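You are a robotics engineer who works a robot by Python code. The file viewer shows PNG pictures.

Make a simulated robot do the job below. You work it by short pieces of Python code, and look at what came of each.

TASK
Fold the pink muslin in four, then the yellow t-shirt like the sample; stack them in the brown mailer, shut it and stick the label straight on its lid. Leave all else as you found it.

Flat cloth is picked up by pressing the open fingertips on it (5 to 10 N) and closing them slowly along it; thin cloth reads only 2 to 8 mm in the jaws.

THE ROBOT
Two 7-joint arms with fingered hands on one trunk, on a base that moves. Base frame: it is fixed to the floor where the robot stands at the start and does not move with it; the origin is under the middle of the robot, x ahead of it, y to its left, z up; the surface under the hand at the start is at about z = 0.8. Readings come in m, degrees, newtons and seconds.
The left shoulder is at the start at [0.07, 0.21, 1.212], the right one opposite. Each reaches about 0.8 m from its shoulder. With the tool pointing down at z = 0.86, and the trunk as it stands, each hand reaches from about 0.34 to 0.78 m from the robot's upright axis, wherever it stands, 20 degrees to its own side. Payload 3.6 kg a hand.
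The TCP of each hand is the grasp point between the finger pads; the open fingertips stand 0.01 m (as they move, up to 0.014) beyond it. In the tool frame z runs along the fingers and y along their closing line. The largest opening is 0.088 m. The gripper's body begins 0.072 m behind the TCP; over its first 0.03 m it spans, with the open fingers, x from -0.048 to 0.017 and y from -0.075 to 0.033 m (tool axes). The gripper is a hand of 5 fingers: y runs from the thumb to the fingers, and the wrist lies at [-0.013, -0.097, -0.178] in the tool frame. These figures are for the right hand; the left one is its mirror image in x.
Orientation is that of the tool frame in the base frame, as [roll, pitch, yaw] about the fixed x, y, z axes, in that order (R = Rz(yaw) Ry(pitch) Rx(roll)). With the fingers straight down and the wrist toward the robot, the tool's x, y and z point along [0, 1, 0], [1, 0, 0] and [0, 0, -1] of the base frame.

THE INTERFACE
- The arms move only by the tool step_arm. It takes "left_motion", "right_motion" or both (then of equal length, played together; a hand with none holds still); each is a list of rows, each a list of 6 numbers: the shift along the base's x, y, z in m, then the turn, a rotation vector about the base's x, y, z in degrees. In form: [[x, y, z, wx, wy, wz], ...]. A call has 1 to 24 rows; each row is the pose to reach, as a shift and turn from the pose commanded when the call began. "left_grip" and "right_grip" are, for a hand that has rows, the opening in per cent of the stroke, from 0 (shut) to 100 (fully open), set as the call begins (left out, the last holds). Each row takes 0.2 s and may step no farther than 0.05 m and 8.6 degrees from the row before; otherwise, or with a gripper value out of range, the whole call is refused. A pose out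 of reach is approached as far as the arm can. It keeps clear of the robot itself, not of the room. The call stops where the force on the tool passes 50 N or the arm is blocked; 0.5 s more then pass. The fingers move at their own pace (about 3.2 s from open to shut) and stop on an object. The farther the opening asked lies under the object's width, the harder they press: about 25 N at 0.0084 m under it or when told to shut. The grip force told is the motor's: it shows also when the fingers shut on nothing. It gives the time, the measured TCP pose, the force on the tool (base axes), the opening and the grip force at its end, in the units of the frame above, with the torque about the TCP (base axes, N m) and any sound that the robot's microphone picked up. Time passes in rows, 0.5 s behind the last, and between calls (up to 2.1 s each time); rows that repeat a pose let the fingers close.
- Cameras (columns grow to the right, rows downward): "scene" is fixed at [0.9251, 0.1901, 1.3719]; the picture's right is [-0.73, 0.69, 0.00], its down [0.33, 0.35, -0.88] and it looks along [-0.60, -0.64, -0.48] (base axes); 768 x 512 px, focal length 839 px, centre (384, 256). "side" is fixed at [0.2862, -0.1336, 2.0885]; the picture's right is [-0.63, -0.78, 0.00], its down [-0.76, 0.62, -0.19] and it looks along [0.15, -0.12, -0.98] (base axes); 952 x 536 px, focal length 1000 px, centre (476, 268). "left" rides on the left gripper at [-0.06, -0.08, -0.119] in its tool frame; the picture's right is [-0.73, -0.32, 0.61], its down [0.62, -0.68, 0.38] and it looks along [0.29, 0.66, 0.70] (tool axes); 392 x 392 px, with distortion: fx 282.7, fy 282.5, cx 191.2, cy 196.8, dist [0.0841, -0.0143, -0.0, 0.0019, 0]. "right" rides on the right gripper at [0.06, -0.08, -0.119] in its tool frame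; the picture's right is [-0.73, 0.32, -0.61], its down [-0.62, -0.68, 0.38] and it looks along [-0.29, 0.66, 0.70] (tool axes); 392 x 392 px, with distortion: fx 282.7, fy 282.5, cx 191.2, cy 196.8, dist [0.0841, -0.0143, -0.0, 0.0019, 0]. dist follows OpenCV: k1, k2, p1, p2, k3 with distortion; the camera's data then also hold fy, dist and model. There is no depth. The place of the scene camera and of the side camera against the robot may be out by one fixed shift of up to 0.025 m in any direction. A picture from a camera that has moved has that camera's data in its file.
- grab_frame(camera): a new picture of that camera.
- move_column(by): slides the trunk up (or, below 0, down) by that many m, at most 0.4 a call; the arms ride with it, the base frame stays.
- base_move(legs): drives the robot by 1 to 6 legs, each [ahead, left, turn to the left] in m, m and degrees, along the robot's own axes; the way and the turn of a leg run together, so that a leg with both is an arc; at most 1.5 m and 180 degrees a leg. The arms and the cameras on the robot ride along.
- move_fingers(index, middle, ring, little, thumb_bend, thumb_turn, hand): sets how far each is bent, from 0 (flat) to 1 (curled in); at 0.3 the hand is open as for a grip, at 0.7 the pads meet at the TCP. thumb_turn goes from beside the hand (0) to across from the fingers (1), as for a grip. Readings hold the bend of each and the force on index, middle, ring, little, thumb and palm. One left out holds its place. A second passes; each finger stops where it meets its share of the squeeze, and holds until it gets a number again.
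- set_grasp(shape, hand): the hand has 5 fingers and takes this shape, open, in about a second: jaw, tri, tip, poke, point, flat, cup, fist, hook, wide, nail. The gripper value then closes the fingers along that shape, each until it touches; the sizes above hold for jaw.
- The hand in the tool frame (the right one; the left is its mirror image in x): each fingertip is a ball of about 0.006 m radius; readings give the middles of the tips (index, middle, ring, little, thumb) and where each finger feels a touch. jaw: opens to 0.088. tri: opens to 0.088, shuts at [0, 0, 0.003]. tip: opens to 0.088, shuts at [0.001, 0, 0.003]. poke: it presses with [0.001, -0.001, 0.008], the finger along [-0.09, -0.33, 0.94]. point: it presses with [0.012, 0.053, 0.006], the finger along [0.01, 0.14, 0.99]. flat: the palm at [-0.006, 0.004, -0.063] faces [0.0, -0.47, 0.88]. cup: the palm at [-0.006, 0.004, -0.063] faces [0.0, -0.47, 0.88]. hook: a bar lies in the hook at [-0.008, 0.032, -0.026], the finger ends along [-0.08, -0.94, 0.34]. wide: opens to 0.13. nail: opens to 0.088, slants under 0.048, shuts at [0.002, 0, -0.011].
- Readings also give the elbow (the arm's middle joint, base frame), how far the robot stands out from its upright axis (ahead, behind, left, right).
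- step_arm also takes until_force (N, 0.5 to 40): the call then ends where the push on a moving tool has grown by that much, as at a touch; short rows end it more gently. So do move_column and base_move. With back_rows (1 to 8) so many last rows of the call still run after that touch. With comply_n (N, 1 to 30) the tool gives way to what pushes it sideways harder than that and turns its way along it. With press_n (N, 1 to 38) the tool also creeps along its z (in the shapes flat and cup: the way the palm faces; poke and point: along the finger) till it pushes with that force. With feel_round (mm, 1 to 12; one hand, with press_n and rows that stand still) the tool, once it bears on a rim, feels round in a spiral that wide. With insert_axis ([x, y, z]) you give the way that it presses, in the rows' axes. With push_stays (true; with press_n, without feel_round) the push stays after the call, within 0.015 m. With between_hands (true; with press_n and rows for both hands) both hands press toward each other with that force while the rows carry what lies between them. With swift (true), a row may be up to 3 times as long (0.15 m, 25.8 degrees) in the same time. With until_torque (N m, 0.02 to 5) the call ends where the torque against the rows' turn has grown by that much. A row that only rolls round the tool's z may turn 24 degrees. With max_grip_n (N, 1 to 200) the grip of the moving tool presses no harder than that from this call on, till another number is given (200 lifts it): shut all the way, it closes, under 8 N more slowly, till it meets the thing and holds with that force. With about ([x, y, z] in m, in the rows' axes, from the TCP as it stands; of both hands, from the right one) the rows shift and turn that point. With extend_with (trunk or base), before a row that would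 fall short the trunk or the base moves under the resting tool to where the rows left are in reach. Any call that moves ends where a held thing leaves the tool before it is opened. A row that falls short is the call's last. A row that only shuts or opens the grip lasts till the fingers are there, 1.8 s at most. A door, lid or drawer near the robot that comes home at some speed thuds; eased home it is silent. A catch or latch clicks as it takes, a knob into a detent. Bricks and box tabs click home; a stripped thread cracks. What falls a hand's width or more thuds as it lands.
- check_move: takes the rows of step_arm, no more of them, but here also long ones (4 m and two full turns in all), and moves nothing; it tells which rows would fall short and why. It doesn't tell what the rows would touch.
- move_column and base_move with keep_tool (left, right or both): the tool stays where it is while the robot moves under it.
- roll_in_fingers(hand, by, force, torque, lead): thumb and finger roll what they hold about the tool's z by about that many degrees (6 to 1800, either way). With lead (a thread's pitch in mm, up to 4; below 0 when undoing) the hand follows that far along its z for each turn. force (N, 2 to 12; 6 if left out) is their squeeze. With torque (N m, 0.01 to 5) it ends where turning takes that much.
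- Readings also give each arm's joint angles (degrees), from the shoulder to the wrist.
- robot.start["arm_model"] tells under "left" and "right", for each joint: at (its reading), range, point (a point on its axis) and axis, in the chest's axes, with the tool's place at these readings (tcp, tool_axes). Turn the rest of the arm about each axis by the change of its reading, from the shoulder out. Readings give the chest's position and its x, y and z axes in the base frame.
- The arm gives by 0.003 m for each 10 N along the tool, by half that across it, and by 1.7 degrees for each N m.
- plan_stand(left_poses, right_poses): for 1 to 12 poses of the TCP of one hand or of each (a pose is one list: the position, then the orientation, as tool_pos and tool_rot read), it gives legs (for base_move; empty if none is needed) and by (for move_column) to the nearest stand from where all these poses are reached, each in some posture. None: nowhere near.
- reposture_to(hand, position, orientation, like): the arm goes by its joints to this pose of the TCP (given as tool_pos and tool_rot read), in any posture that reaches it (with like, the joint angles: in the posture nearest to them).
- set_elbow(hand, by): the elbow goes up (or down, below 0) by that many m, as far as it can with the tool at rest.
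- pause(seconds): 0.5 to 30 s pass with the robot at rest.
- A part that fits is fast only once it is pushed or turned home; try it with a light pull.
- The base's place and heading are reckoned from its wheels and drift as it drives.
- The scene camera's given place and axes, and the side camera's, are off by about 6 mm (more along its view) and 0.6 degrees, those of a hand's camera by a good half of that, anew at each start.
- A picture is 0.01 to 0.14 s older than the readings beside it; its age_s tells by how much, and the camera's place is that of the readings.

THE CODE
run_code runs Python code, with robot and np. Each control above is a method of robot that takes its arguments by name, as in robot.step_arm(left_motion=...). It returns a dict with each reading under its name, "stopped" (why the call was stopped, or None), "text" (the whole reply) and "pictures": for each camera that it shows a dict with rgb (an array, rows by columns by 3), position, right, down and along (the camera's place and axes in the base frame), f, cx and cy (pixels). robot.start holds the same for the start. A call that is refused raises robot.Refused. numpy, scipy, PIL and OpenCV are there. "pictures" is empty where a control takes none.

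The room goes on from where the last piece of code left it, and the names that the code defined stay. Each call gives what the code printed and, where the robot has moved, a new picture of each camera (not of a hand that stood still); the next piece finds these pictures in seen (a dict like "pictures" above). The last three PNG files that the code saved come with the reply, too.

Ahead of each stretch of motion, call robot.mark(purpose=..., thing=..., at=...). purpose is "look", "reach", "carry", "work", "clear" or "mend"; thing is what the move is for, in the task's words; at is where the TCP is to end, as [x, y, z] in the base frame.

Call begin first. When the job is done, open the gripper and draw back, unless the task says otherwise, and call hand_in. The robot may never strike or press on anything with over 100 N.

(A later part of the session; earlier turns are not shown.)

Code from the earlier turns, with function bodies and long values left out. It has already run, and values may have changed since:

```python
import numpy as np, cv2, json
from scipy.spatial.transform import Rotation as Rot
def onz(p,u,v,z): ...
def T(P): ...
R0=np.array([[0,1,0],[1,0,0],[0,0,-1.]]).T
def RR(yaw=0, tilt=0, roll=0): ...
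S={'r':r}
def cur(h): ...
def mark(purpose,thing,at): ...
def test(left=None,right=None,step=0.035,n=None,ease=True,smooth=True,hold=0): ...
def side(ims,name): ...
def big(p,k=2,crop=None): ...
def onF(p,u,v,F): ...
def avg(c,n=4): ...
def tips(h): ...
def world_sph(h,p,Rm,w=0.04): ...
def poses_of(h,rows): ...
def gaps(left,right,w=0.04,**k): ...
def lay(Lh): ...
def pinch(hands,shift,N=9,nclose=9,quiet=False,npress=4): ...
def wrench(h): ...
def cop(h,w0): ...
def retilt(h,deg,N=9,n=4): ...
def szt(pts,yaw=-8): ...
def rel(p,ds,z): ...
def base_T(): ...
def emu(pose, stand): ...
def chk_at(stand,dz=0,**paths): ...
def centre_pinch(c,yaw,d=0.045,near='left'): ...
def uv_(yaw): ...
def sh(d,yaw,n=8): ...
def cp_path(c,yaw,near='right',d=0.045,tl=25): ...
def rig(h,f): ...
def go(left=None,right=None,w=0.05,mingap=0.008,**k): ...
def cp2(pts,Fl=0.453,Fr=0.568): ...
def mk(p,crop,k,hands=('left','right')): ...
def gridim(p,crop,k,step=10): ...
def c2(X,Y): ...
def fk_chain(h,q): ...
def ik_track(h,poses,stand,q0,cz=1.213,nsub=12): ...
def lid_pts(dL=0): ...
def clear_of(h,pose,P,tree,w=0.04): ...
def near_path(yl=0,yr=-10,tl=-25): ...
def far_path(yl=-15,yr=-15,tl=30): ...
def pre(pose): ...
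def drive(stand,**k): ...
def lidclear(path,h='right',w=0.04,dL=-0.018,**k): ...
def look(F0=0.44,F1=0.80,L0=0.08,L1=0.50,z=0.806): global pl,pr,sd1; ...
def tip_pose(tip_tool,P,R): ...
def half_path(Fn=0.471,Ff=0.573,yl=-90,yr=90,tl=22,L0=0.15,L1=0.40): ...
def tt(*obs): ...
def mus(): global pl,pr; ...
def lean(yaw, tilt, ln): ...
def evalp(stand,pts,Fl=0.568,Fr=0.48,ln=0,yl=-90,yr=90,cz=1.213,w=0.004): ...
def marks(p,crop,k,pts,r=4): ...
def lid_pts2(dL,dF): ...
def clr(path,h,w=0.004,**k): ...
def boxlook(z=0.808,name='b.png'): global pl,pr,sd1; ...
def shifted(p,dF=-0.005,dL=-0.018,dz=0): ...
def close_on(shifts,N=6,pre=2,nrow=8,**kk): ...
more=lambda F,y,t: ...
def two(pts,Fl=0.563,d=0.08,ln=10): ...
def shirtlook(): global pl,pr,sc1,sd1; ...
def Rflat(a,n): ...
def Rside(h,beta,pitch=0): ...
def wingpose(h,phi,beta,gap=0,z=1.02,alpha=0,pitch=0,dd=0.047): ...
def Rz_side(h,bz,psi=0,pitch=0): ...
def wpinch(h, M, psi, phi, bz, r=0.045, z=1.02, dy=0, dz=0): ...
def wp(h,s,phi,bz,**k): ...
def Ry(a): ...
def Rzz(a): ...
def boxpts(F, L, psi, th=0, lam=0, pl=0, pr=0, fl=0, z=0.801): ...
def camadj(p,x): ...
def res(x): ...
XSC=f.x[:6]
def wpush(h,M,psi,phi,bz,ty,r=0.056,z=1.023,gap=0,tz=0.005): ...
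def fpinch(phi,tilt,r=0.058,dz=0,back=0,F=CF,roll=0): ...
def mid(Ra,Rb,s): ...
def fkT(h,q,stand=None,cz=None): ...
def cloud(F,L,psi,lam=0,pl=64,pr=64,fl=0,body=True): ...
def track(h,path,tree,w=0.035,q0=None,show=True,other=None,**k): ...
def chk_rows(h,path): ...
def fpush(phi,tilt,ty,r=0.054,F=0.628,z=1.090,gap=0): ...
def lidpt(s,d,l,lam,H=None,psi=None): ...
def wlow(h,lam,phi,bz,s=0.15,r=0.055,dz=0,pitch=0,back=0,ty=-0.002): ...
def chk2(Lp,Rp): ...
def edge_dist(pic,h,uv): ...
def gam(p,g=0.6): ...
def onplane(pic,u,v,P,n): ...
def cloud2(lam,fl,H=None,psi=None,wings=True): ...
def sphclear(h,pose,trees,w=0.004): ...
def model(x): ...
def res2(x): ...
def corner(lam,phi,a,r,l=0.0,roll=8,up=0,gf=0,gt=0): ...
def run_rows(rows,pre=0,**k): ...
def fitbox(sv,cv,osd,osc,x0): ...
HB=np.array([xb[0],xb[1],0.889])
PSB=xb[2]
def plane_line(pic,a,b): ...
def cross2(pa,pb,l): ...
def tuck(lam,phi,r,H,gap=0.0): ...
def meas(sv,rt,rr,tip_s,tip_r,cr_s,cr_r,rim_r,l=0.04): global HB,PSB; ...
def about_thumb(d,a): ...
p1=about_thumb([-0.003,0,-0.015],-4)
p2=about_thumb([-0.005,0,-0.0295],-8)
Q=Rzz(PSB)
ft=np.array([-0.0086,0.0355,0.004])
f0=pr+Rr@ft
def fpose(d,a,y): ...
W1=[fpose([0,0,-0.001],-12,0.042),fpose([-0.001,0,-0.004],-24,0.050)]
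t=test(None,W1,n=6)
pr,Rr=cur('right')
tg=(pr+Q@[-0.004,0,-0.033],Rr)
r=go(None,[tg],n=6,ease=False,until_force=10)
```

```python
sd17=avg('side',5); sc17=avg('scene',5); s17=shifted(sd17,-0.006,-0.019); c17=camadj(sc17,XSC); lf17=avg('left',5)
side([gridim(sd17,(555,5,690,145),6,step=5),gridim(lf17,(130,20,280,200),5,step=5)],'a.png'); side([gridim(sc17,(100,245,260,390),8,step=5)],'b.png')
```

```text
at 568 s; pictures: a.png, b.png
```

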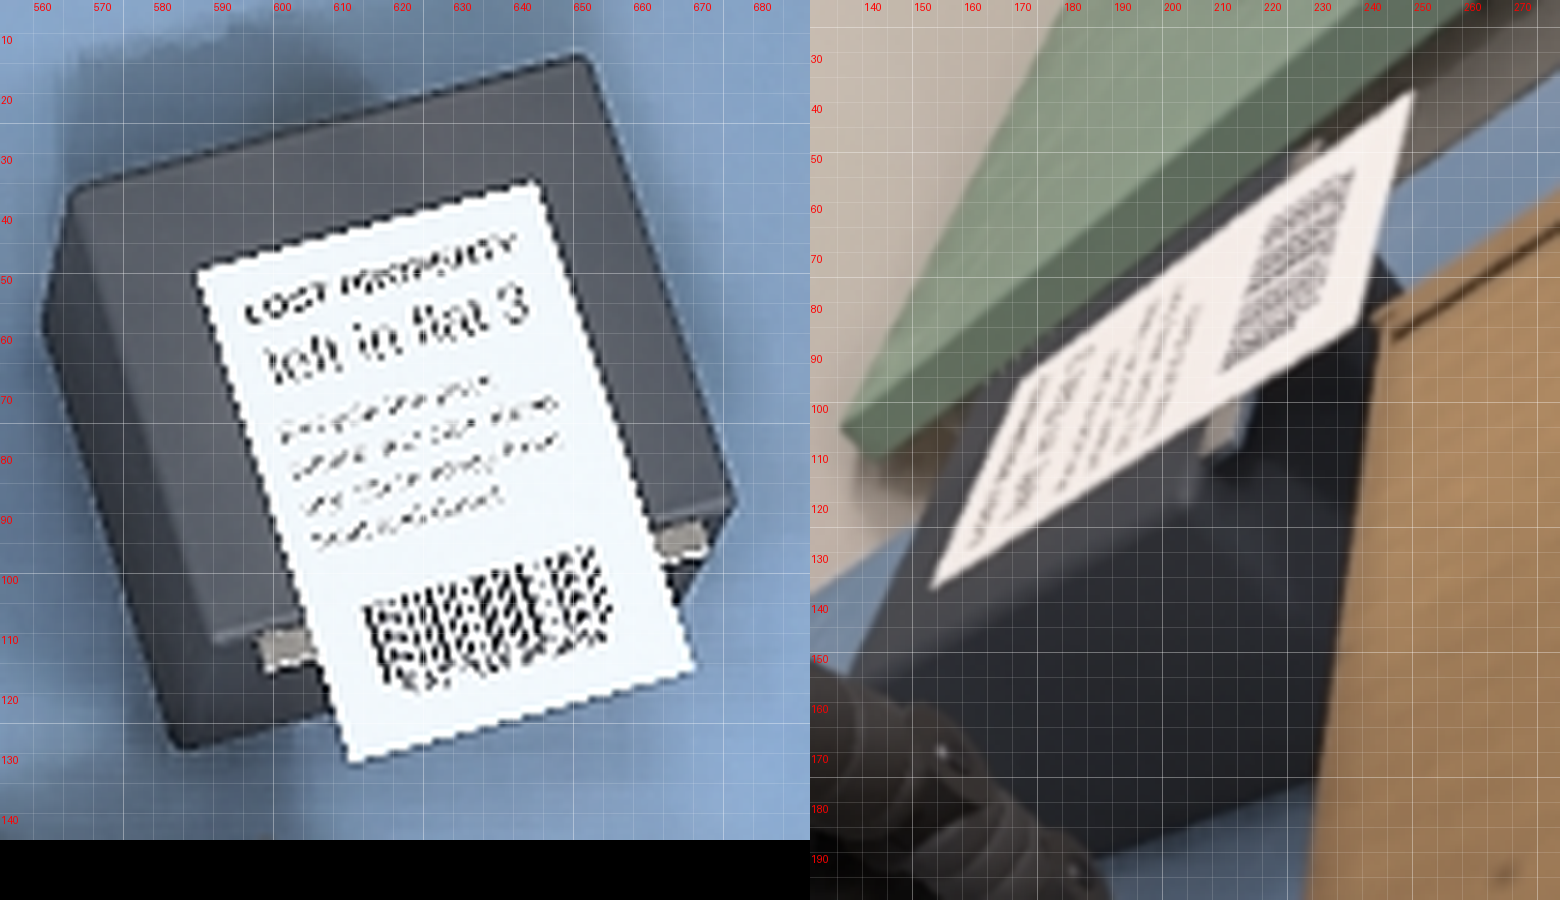

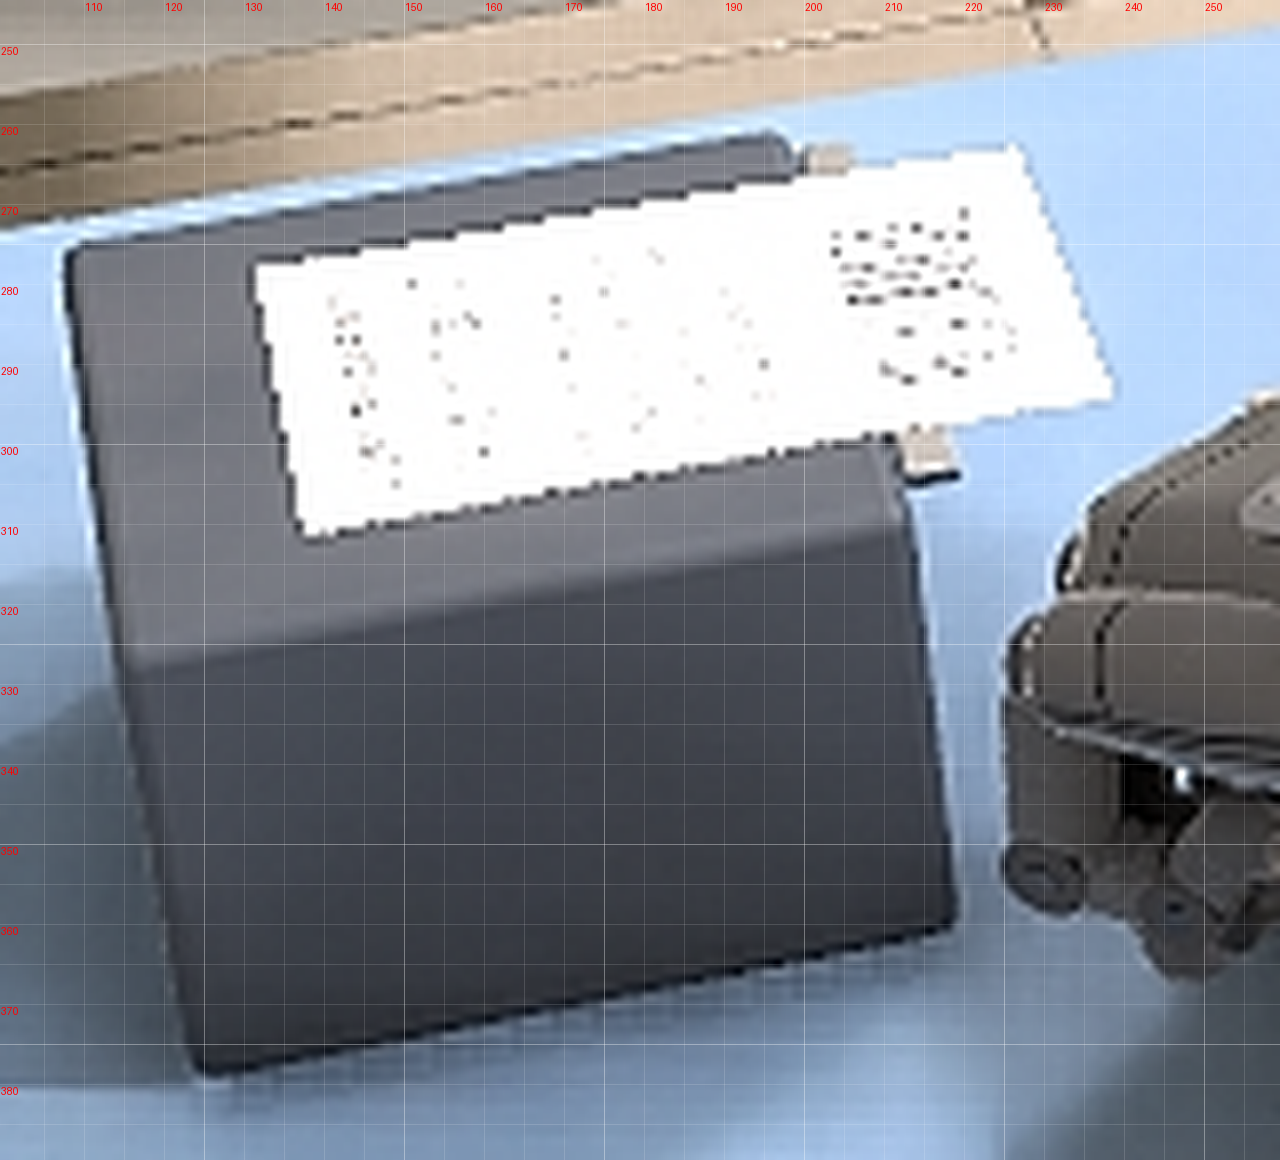

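```python
LB={}
for nm,a,b,c in (('nl',(612.5,131.5),(238.7,294),(239.5,84)),('nr',(670,116),(227,262.5),(250.3,37.5)),('fl',(587.3,49.5),(137,312),(153.5,137.5)),('fr',(644,34.5),(131.3,277.5),(171.5,95.5)),('plate',(598.5,116.5),(219,303.5),(215,107.5))):
    LB[nm]=tt((s17,*a),(c17,*b),(lf17,*c))[0]; print(nm,tt((s17,*a),(c17,*b),(lf17,*c)),tt((s17,*a),(c17,*b))[0],tt((s17,*a),(lf17,*c))[0])
print('box rr',tt((s17,599,146),(lf17,241,83)))
def Rlab(tilt,roll,yaw=0): return Rzz(yaw)@Ry(-tilt)@Rot.from_euler('x',roll,degrees=True).as_matrix()@R0
HB=np.array([0.629,-0.1455,0.889]); PSB=4.4; tr_=cloud2(90,90)
NE=(LB['nl']+LB['nr'])/2; print(NE)
for tilt,roll in ((50,20),(55,20),(55,25),(60,20),(60,25)):
    R=Rlab(tilt,roll); g=tip_pose([0,0,0.003],NE+[0.010,0,0],R)
    s_,rad=world_sph('right',g[0],R,0.02); pre=(g[0]+[-0.035,-0.005,0.008],R)
    path=[(cur('right')[0]+[0,0,0.035],cur('right')[1]),(np.array([0.52,-0.33,0.95]),mid(cur('right')[1],R,0.6)),pre]
    t=test(None,path,step=0.04); pp=poses_of('right',t[0]['right_motion'])
    print(tilt,roll,'table',round((s_[:,2]-rad).min()-0.801,3),sphclear('right',g,tr_,0.02)[0],t[1],t[2][0][:100],len(pp),min(min(x[0] for x in sphclear('right',p,tr_,0.08)[:2]) for p in pp[2:]),chk_rows('right',path+[g])[0][:60])
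```

```text
nl (array([ 0.6542, -0.3031,  0.8799]), array([0.0007, 0.0012, 0.0006])) [ 0.654  -0.3036  0.8791] [ 0.6547 -0.3036  0.8801]
nr (array([ 0.6539, -0.3789,  0.8807]), array([0.0009, 0.0014, 0.0009])) [ 0.6535 -0.3794  0.8803] [ 0.6548 -0.3797  0.8805]
fl (array([ 0.7676, -0.3037,  0.8805]), array([0.0012, 0.0021, 0.0012])) [ 0.7677 -0.3048  0.8785] [ 0.7683 -0.3044  0.8814]
fr (array([ 0.767 , -0.3795,  0.8819]), array([0.0013, 0.0018, 0.0011])) [ 0.7668 -0.3805  0.8808] [ 0.7682 -0.3803  0.882 ]
plate (array([ 0.6786, -0.2921,  0.8788]), array([0.0006, 0.0011, 0.0008])) [ 0.6784 -0.2927  0.8778] [ 0.679  -0.2925  0.8791]
box rr (array([ 0.6398, -0.2788,  0.8909]), array([0.0018, 0.0018]))
[ 0.6541 -0.341   0.8803]
50 20 table 0.053 (0.015, 2) True every row is in reach 12 0.021 every row is in reach
55 20 table 0.037 (0.01, 2) True every row is in reach 12 0.014 every row is in reach
55 25 table 0.033 (0.023, 2) True every row is in reach 12 0.026 every row is in reach
60 20 table 0.02 (0.01, 2) True every row is in reach 12 0.013 every row is in reach
60 25 table 0.017 (0.023, 2) True every row is in reach 12 0.025 every row is in reach
at 568 s; pictures: scene, side
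```

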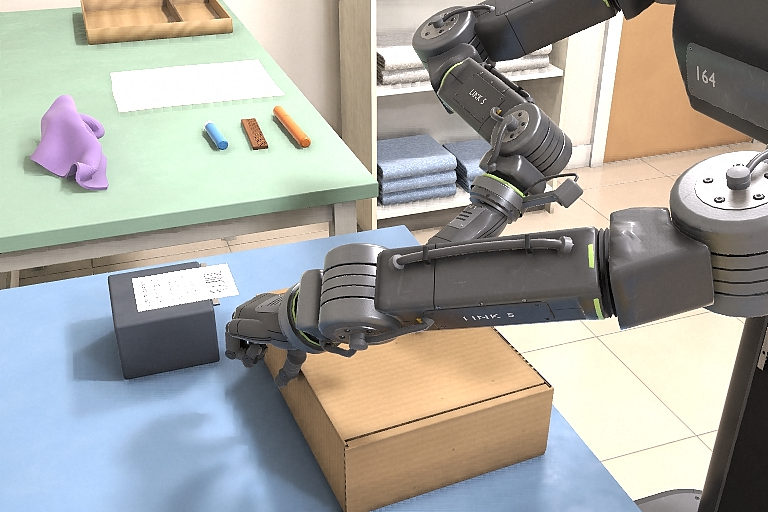

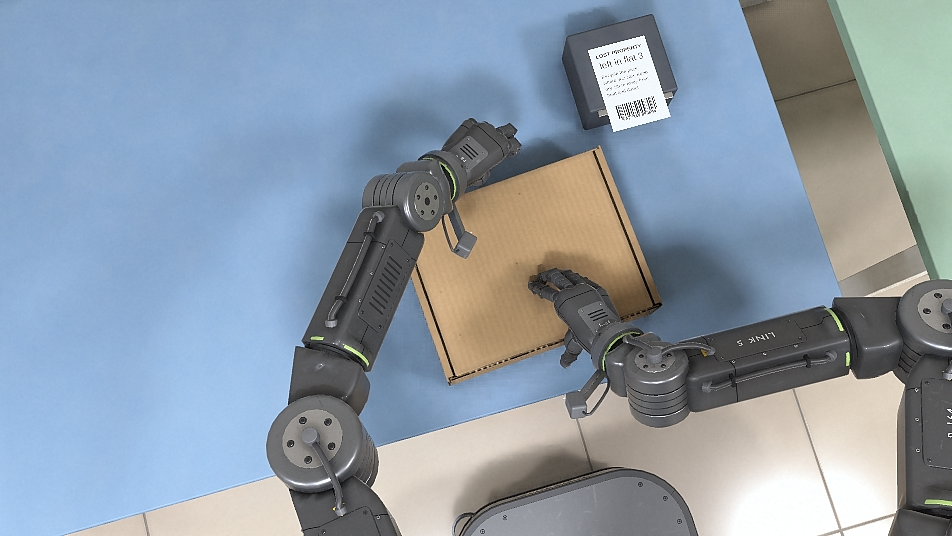

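```python
R=Rlab(57,25); GL=tip_pose([0,0,0.003],NE+[0.010,0,0],R)
pl,Rl=cur('left'); pr,Rr=cur('right')
Lp=[(pl+[0.002,0.012,0.045],Rl),(np.array([0.585,0.03,0.955]),RR(-58,22))]
Rp=[(pr+[0,-0.003,0.035],Rr),(np.array([0.50,-0.29,0.955]),mid(Rr,R,0.45))]
t=test(Lp,Rp,step=0.03); print(t[1:]); assert t[1]
mark('clear','brown mailer',Rp[-1][0])
r=go(Lp,Rp,step=0.03)
mark('reach','label',GL[0])
S['r']=robot.set_grasp(shape='tri',hand='right')
sc18=avg('scene',3); side([big(sc18,3,(240,230,600,512))],'a.png')
```

```text
(True, ['every row is in reach'])
t 570.8 stopped None base [-0.0007 -0.1424] -0.6313685140804637 chest z 1.2137
left [0.5848 0.0298 0.9551] yaw -58.0 tilt 21.9 roll 0.0 F [ 0.3 -1.   1.2] w 0.0266 g 0.1 ff [0.1, 0.0, 0.0, 0.0, 0.1, 0.0] q [67.0, 55.2, -80.1, 87.6, 121.2, -31.7, -53.1]
right [ 0.5    -0.2892  0.9537] yaw 13.3 tilt 30.0 roll 16.8 F [-1.1  1.4  2.2] w 0.0829 g 0.1 ff [0.1, 0.0, 0.0, 0.0, 0.0, 0.0] q [55.9, 63.4, -85.9, 127.1, -9.0, -44.5, 102.4]
["left joints allow a turn about the tool's z of: [60.0, -10.0]", "right joints allow a turn about the tool's z of: [40.0, -310.0]", 'stops so far: 4, the hardest at 75 N']
at 572 s; pictures: scene, right, left, side, a.png
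```

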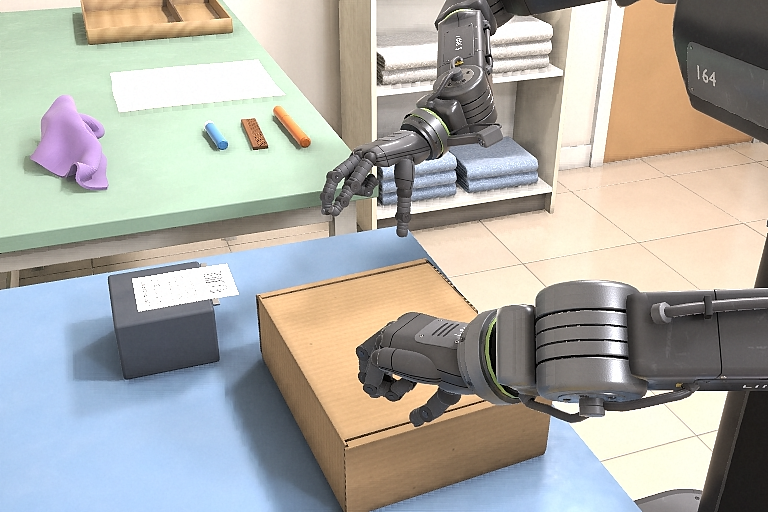

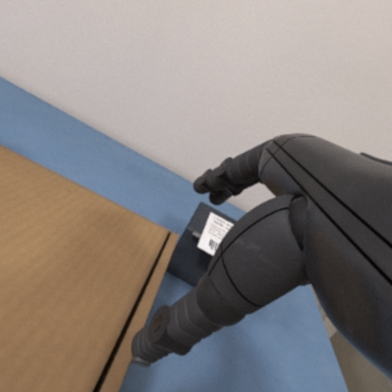

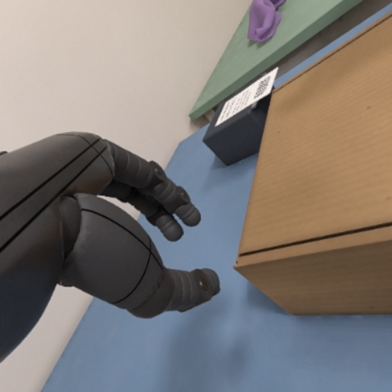

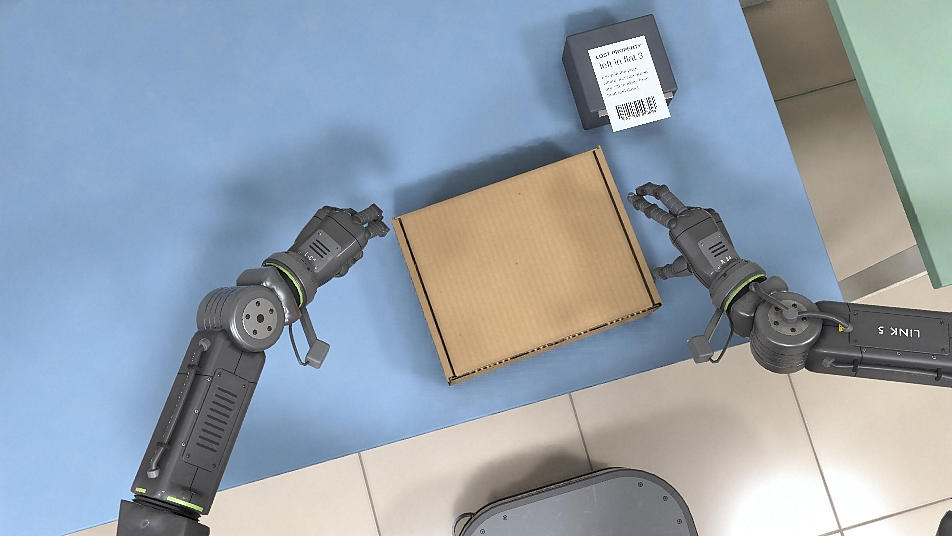

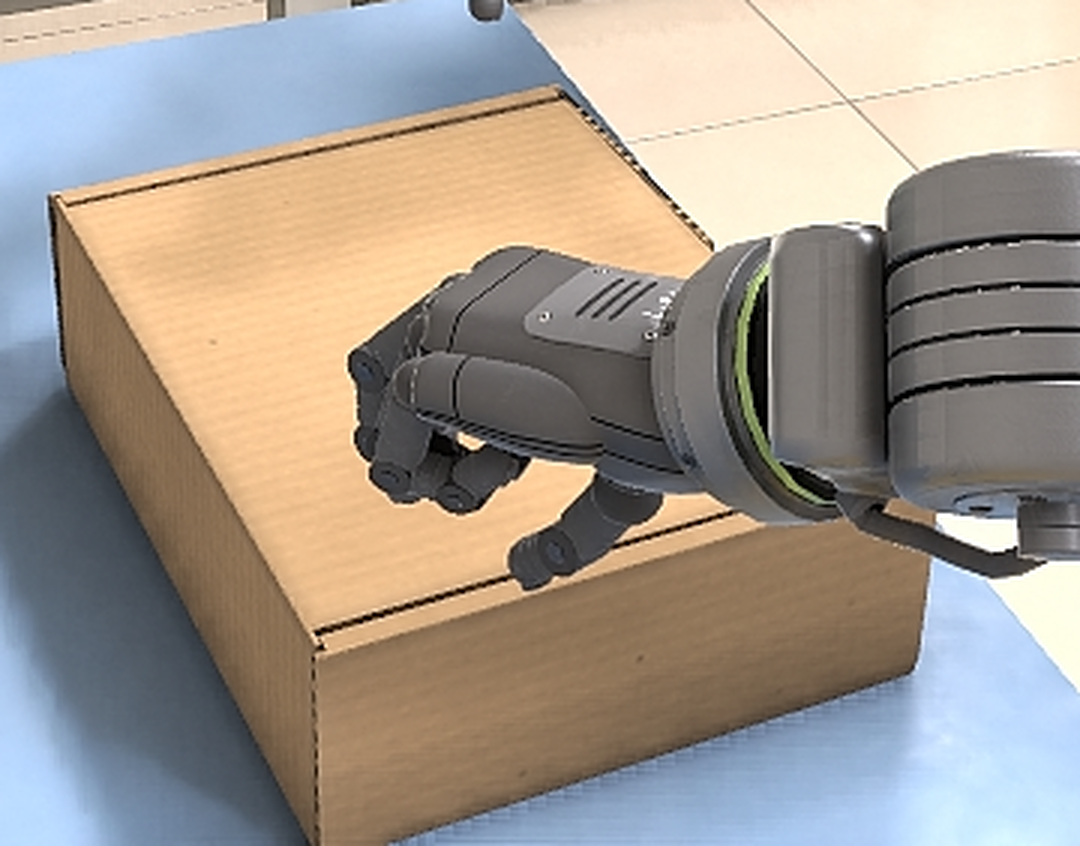

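```python
R=Rlab(57,25); GL=tip_pose([0,0,0.003],NE+[0.0125,0,0.0015],R)
PRE=(GL[0]+[-0.036,0,0.0],R); pr,Rr=cur('right')
path=[(np.array([0.565,-0.345,0.925]),mid(Rr,R,0.7)),PRE]
t=test(None,path,n=11); print(t[1:]); assert t[1]
pp=poses_of('right',t[0]['right_motion']); print([sphclear('right',p,tr_,max(0.025,0.088-0.0055*(i+1)))[0][0] for i,p in enumerate(pp)])
mark('reach','label',PRE[0])
r=go(None,path,n=11,right_grip=28)
rt19=avg('right',4); side([gridim(rt19,(0,100,392,392),3.5)],'a.png'); print(tips('right'))
```

```text
(True, ['every row is in reach'])
[0.032, 0.032, 0.036, 0.041, 0.047, 0.05, 0.05, 0.037, 0.025, 0.021, 0.02]
t 577.0 stopped None base [-0.0007 -0.1424] -0.6313685140804637 chest z 1.2145
left [0.5849 0.0299 0.9551] yaw -58.0 tilt 21.9 roll 0.0 F [ 0.3 -1.3  1. ] w 0.0266 g 0.1 ff [0.0, 0.0, 0.1, 0.0, 0.0, 0.1] q [66.9, 55.2, -80.1, 87.7, 121.2, -31.6, -53.1]
right [ 0.6286 -0.3418  0.8825] yaw 21.4 tilt 59.7 roll 13.5 F [-1.8  0.3  1.8] w 0.023 g 0.1 ff [0.0, 0.0, 0.0, 0.1, 0.1, 0.0] q [39.3, 44.2, -73.7, 76.6, -96.6, -36.9, 171.6]
["right joints allow a turn about the tool's z of: [160.0, 0.0]", 'stops so far: 4, the hardest at 75 N']
[[ 0.6394 -0.3343  0.8973]
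 [ 0.6441 -0.3466  0.894 ]
 [ 0.5974 -0.3812  0.8954]
 [ 0.5964 -0.3918  0.8946]
 [ 0.6205 -0.3411  0.8662]]
at 577 s; pictures: scene, right, side, a.png
```

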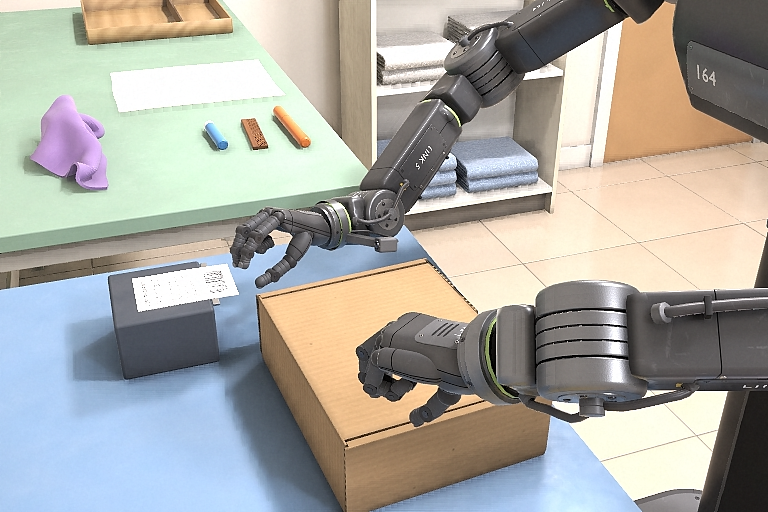

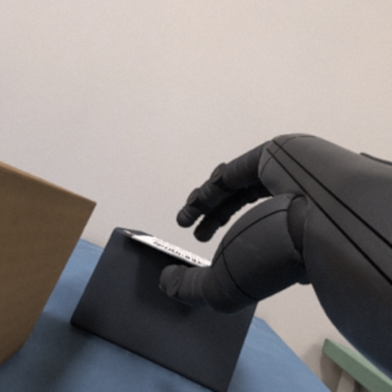

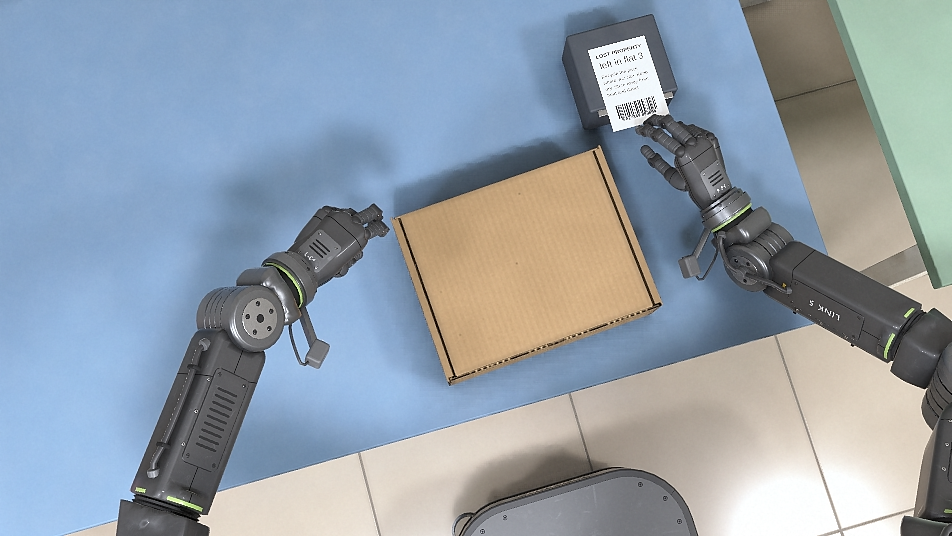

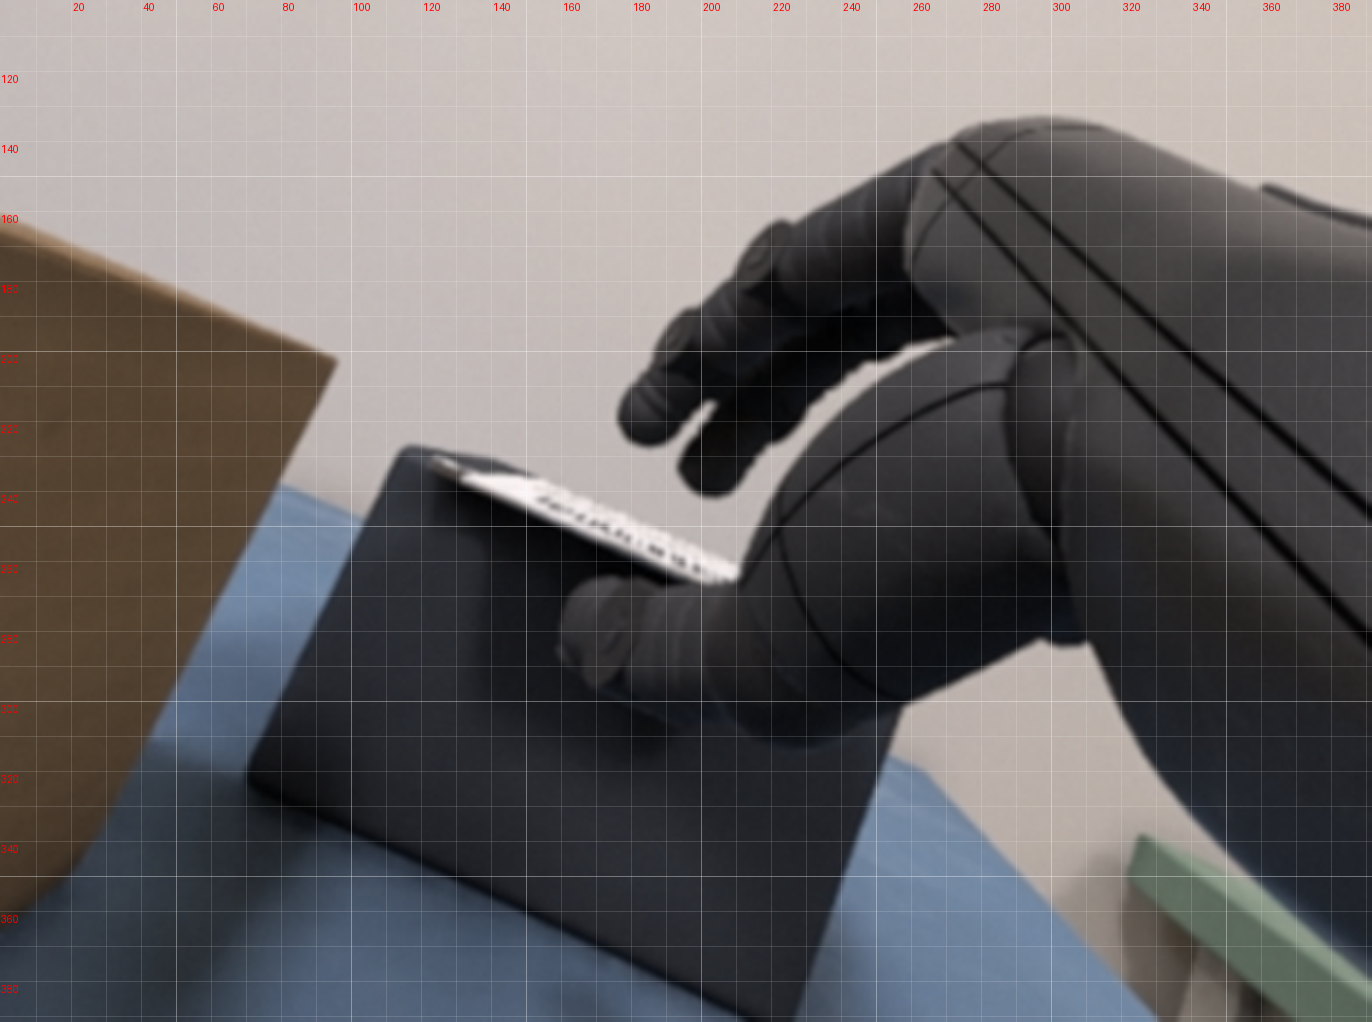

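```python
print(tt((s17,612.5,131.5),(rt19,131,236.5)),np.round(onF(rt19,170,253.5,0.654),4))
print(chk_rows('right',[GL,(GL[0]+[0.0,0,0.04],GL[1]),(np.array([0.60,-0.3,0.97]),Rlab(57,25,4)),(np.array([0.48,-0.15,0.93]),Rlab(57,25,4)),(np.array([0.48,-0.15,0.905]),Rlab(60,25,4))]))
mark('reach','label',GL[0])
r=go(None,[GL],n=5)
if r['stopped'] is None:
    r=go(None,[GL],n=1,hold=4,right_grip=0,max_grip_n=10)
print(r.get('right_touch')); print(tips('right'))
sc20=avg('scene',3); rt20=avg('right',3); side([big(sc20,5,(100,200,330,390)),big(rt20,3,(60,120,300,392))],'a.png')
```

```text
(array([ 0.6559, -0.3059,  0.877 ]), array([0.0015, 0.0015])) [ 0.654  -0.3342  0.8777]
['right hand would fall short: row 1 (row 1: joint 7 at its end (1 is at the shoulder); short by 0.024 m and 0.0 degrees; another posture of the arm reaches the last pose; with extend_with the robot looks for a place from which the rows are in reach)']
Traceback (most recent call last):
  File "code259", line 4, in <module>
    r=go(None,[GL],n=5)
  File "code92", line 6, in go
    return _go(left,right,**k)
  File "code8", line 10, in go
    if not ok and not force: raise RuntimeError('not in reach: %s'%t)
                             ^^^^^^^^^^^^^^^^^^^^^^^^^^^^^^^^^^^^^^^^
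RuntimeError: not in reach: ['right hand would fall short: row 3, 4, 5 (row 3: joint 7 at its end (1 is at the shoulder); short by 0.008 m and 0.0 degrees; another posture of the arm reaches the last pose; with extend_with the robot looks for a place from which the rows are in reach)']
at 577 s; pictures: scene, side
```

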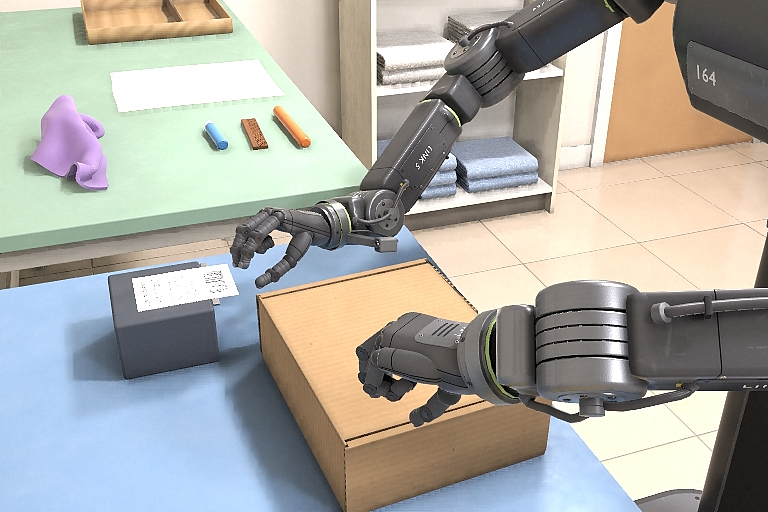

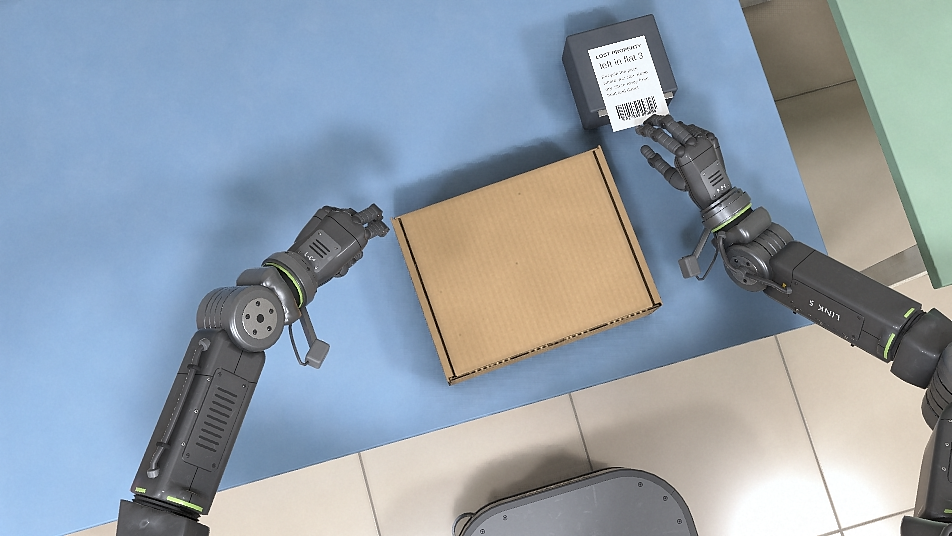

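```python
sd19=avg('side',4); s19=shifted(sd19,-0.006,-0.019)
CB={k:T(onz(s19,*v,0.889)) for k,v in dict(RL=(392.5,219),RR=(599,146),FR=(662,305.5),FL=(449,383.5)).items()}; print({k:np.round(v,4).tolist() for k,v in CB.items()})
for tilt,roll in ((57,22),(57,20),(57,18),(54,21),(60,20)):
    R=Rlab(tilt,roll); g=tip_pose([0,0,0.003],NE+[0.0125,-0.003,0.0],R); s_,rad=world_sph('right',g[0],R,0.02)
    t=test(None,[g],n=5)
    print(tilt,roll,t[1],'cam',np.round(s_[2],3),sphclear('right',g,tr_,0.02)[0],round((s_[:,2]-rad).min()-0.801,3),chk_rows('right',[g,(g[0]+[0.0,0,0.04],g[1]),(np.array([0.60,-0.3,0.97]),Rlab(tilt,roll,4)),(np.array([0.48,-0.15,0.93]),Rlab(tilt,roll,4)),(np.array([0.48,-0.15,0.905]),Rlab(60,roll,4))])[0][:140])
```

```text
{'RL': [0.6174, -0.0074, 0.889], 'RR': [0.6385, -0.2798, 0.889], 'FR': [0.4251, -0.2945, 0.889], 'FL': [0.4039, -0.0209, 0.889]}
57 22 True cam [ 0.497 -0.334  0.886] (0.019, 2) 0.029 every row is in reach
57 20 True cam [ 0.497 -0.329  0.885] (0.014, 2) 0.03 every row is in reach
57 18 True cam [ 0.498 -0.324  0.885] (0.009, 2) 0.032 every row is in reach
54 21 True cam [ 0.497 -0.331  0.894] (0.016, 2) 0.039 every row is in reach
60 20 True cam [ 0.497 -0.329  0.877] (0.014, 2) 0.02 every row is in reach
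at 577 s; pictures: scene, side
```

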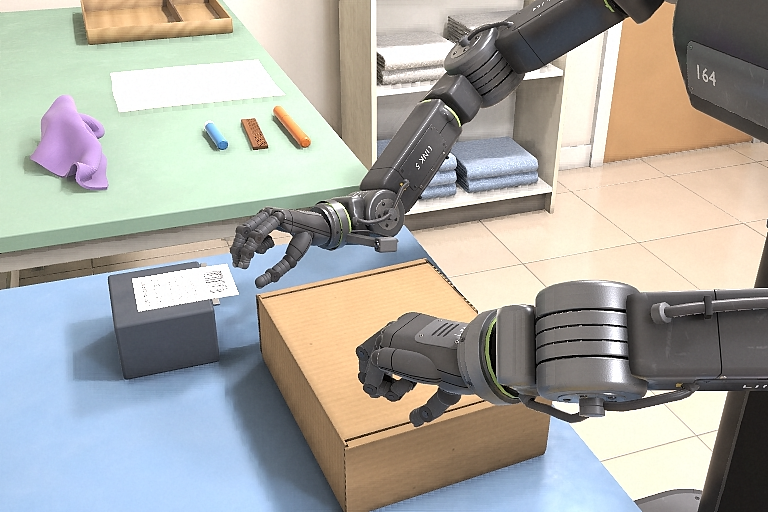

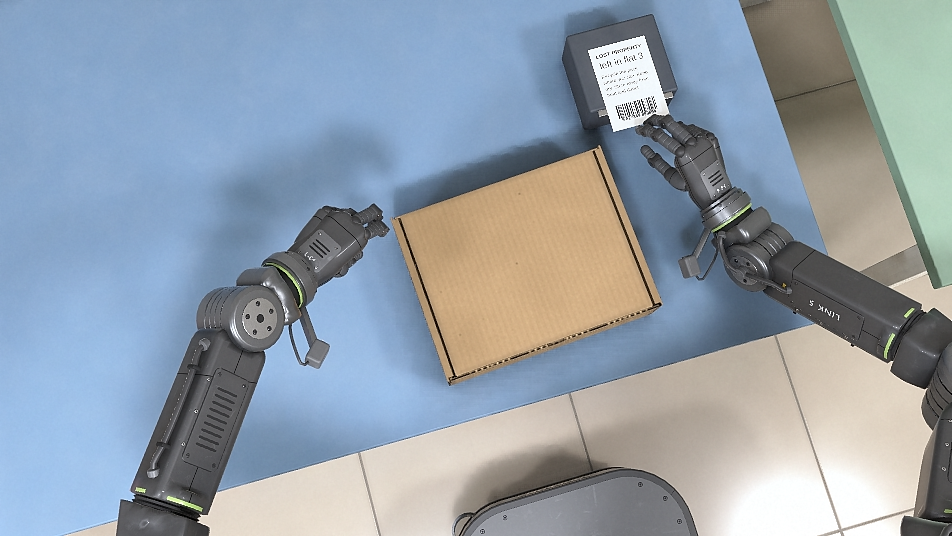

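```python
TL,RLB=58,20.5
GL=tip_pose([0,0,0.003],NE+[0.0125,-0.002,0.0],Rlab(TL,RLB))
mark('reach','label',GL[0])
r=go(None,[GL],n=5)
if r['stopped'] is None:
    r=run_rows({'right_motion':[[0]*6]*5},right_grip=0,max_grip_n=10)
print(r.get('right_touch')); print(tips('right'))
sc20=avg('scene',3); rt20=avg('right',3); side([big(sc20,5,(100,200,330,390)),big(rt20,3,(60,120,300,392))],'a.png')
```

```text
t 578.4 stopped None base [-0.0007 -0.1424] -0.6313685140804637 chest z 1.2145
left [0.5851 0.03   0.955 ] yaw -58.0 tilt 21.9 roll 0.0 F [ 0.5 -1.2  1. ] w 0.0266 g 0.1 ff [0.0, 0.0, 0.1, 0.0, 0.0, 0.0] q [66.9, 55.2, -80.1, 87.7, 121.2, -31.6, -53.1]
right [ 0.6638 -0.3442  0.8824] yaw 17.5 tilt 59.5 roll 10.5 F [-1.6  0.7  2.3] w 0.023 g 0.1 ff [0.1, 0.0, 0.1, 0.0, 0.1, 0.1] q [41.5, 38.9, -72.2, 69.0, -95.1, -35.4, 167.8]
["right joints allow a turn about the tool's z of: [160.0, -10.0]", 'stops so far: 4, the hardest at 75 N']
t 580.7 stopped None base [-0.0007 -0.1424] -0.6313685140804637 chest z 1.2145
left [0.5846 0.0303 0.9551] yaw -58.0 tilt 21.9 roll 0.0 F [ 0.1 -1.   1.3] w 0.0266 g 0.0 ff [0.0, 0.1, 0.1, 0.0, 0.0, 0.0] q [66.9, 55.2, -80.1, 87.6, 121.2, -31.6, -53.2]
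right [ 0.6637 -0.3438  0.883 ] yaw 17.5 tilt 59.7 roll 10.4 F [-2.2  1.6  5.3] w 0.0 g 10.1 ff [4.6, 5.4, 0.0, 0.1, 7.6, 0.0] q [41.6, 38.8, -72.2, 68.8, -95.3, -35.5, 167.9]
["right joints allow a turn about the tool's z of: [160.0, -10.0]", 'stops so far: 4, the hardest at 75 N']
[[0.0063, -0.0011, 0.004], [-0.0102, 0.0027, 0.0064], None, None, [0.0013, -0.003, -0.0011]]
[[ 0.6652 -0.3362  0.8842]
 [ 0.6706 -0.3499  0.883 ]
 [ 0.6238 -0.3815  0.9007]
 [ 0.624  -0.392   0.9016]
 [ 0.6625 -0.3435  0.8772]]
at 581 s; pictures: scene, right, side, a.png
```

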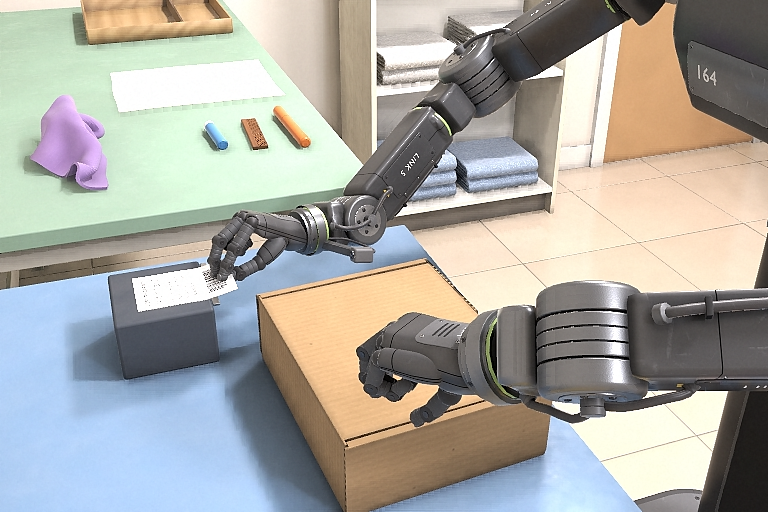

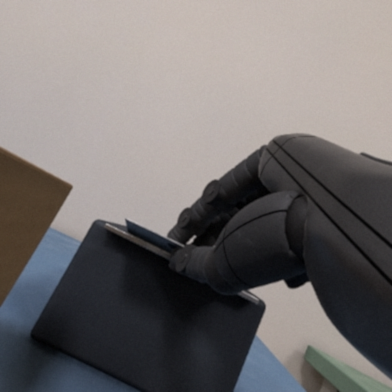

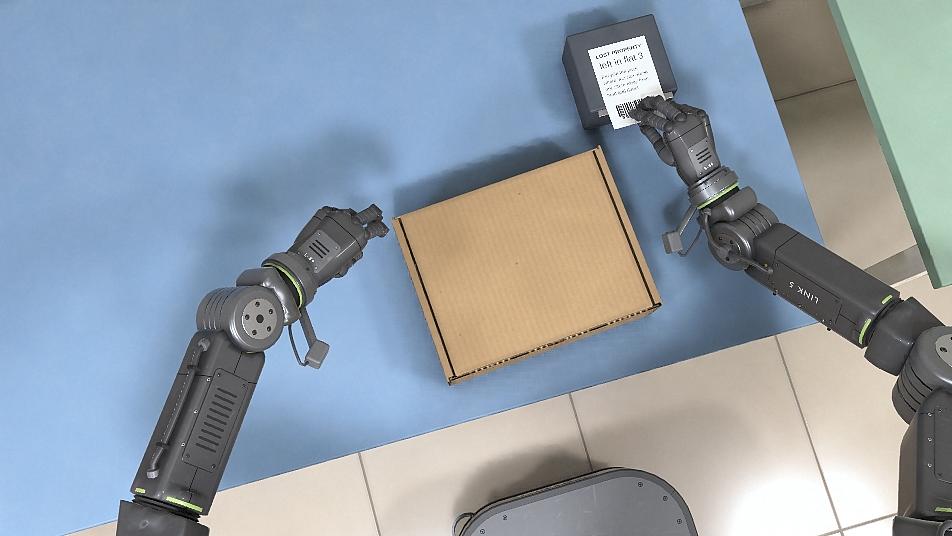

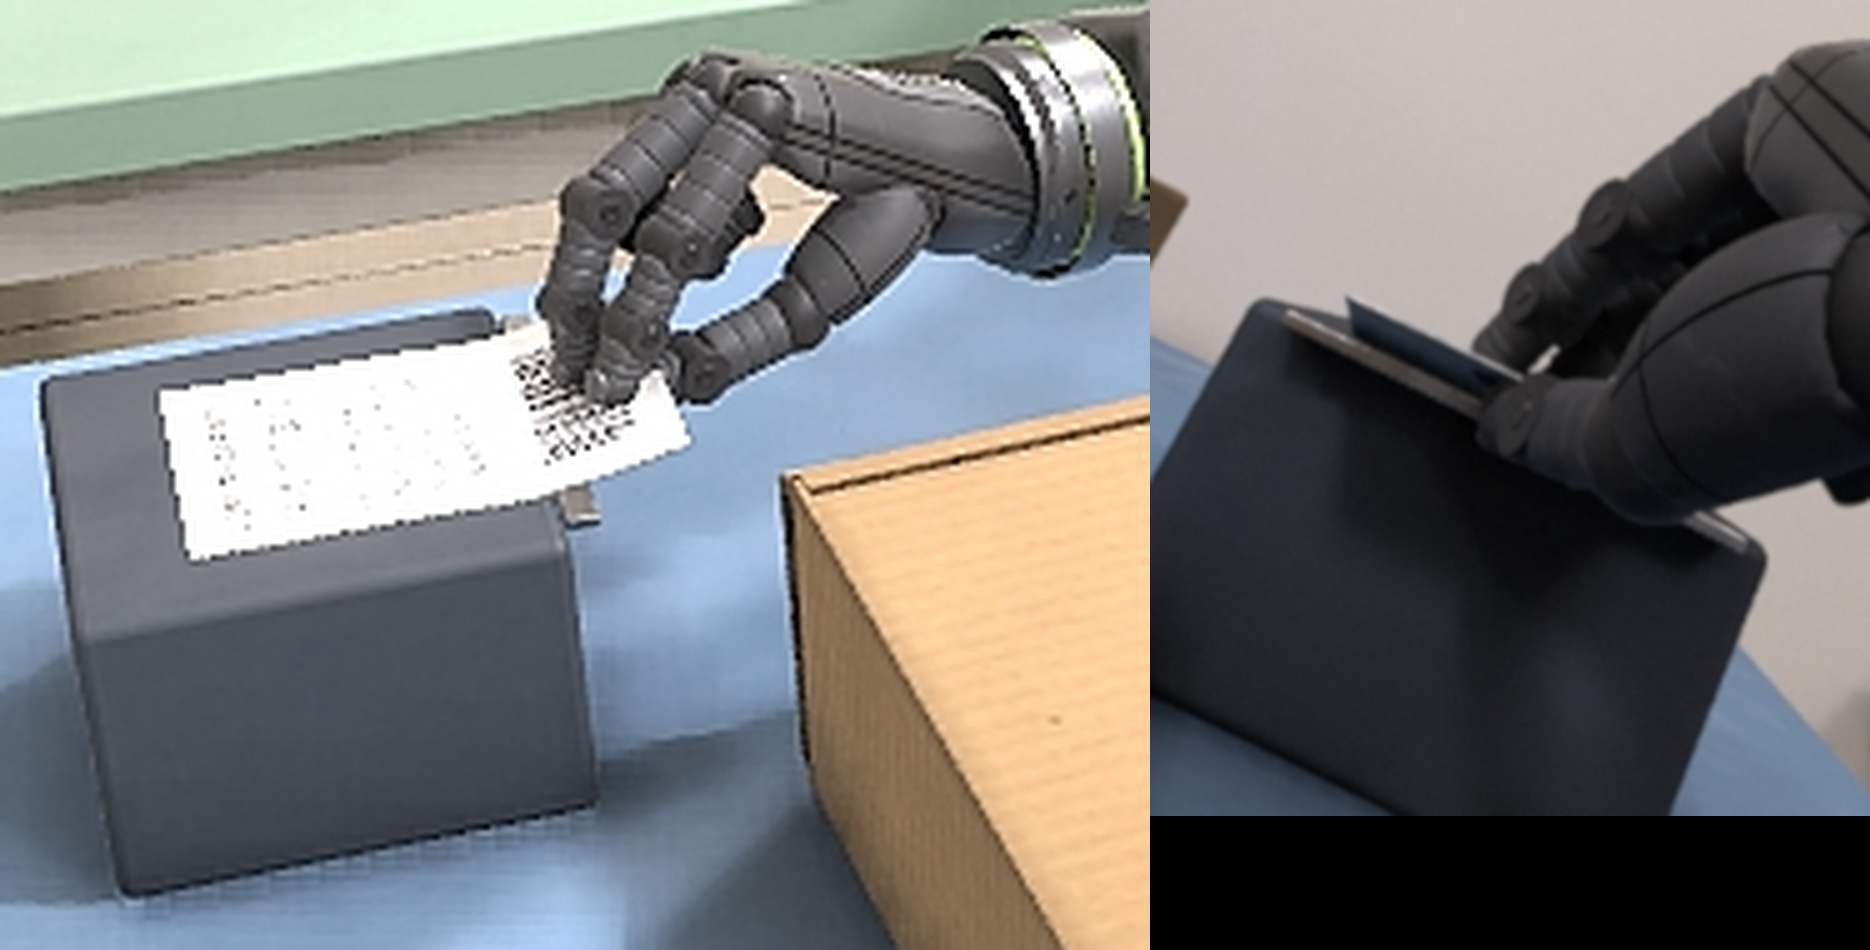

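```python
pr,Rr=cur('right')
path=[(pr+[0.005,0,0.025],Rr),(pr+[0.012,0,0.056],Rr),(pr+[0.006,0,0.08],Rr)]
t=test(None,path,n=10); print(t[1:]); assert t[1]
mark('carry','label',path[-1][0])
r=go(None,path,n=10,until_force=6)
print(r.get('right_touch'))
sc20=avg('scene',3); rt20=avg('right',3); side([big(sc20,5,(90,130,330,390)),big(rt20,3,(40,120,300,392))],'a.png')
```

```text
(True, ['every row is in reach'])
t 584.6 stopped None base [-0.0007 -0.1424] -0.6313685140804637 chest z 1.2133
left [0.5849 0.03   0.9551] yaw -58.0 tilt 21.9 roll 0.0 F [ 0.  -0.9  0.9] w 0.0266 g 0.0 ff [0.0, 0.0, 0.0, 0.0, 0.0, 0.0] q [67.0, 55.3, -80.2, 87.7, 121.2, -31.7, -53.0]
right [ 0.6704 -0.3446  0.962 ] yaw 17.5 tilt 59.5 roll 10.5 F [-1.4  0.5  1.6] w 0.0 g 10.0 ff [4.4, 3.6, 0.0, 0.1, 8.2, 0.1] q [44.3, 45.5, -66.6, 83.4, -77.0, -27.7, 149.4]
["right joints allow a turn about the tool's z of: [130.0, -130.0]", 'stops so far: 4, the hardest at 75 N']
[[0.0077, -0.0025, 0.0023], [-0.0082, -0.0009, 0.0024], None, None, [0.0003, -0.0021, 0.0022]]
at 585 s; pictures: scene, right, side, a.png
```

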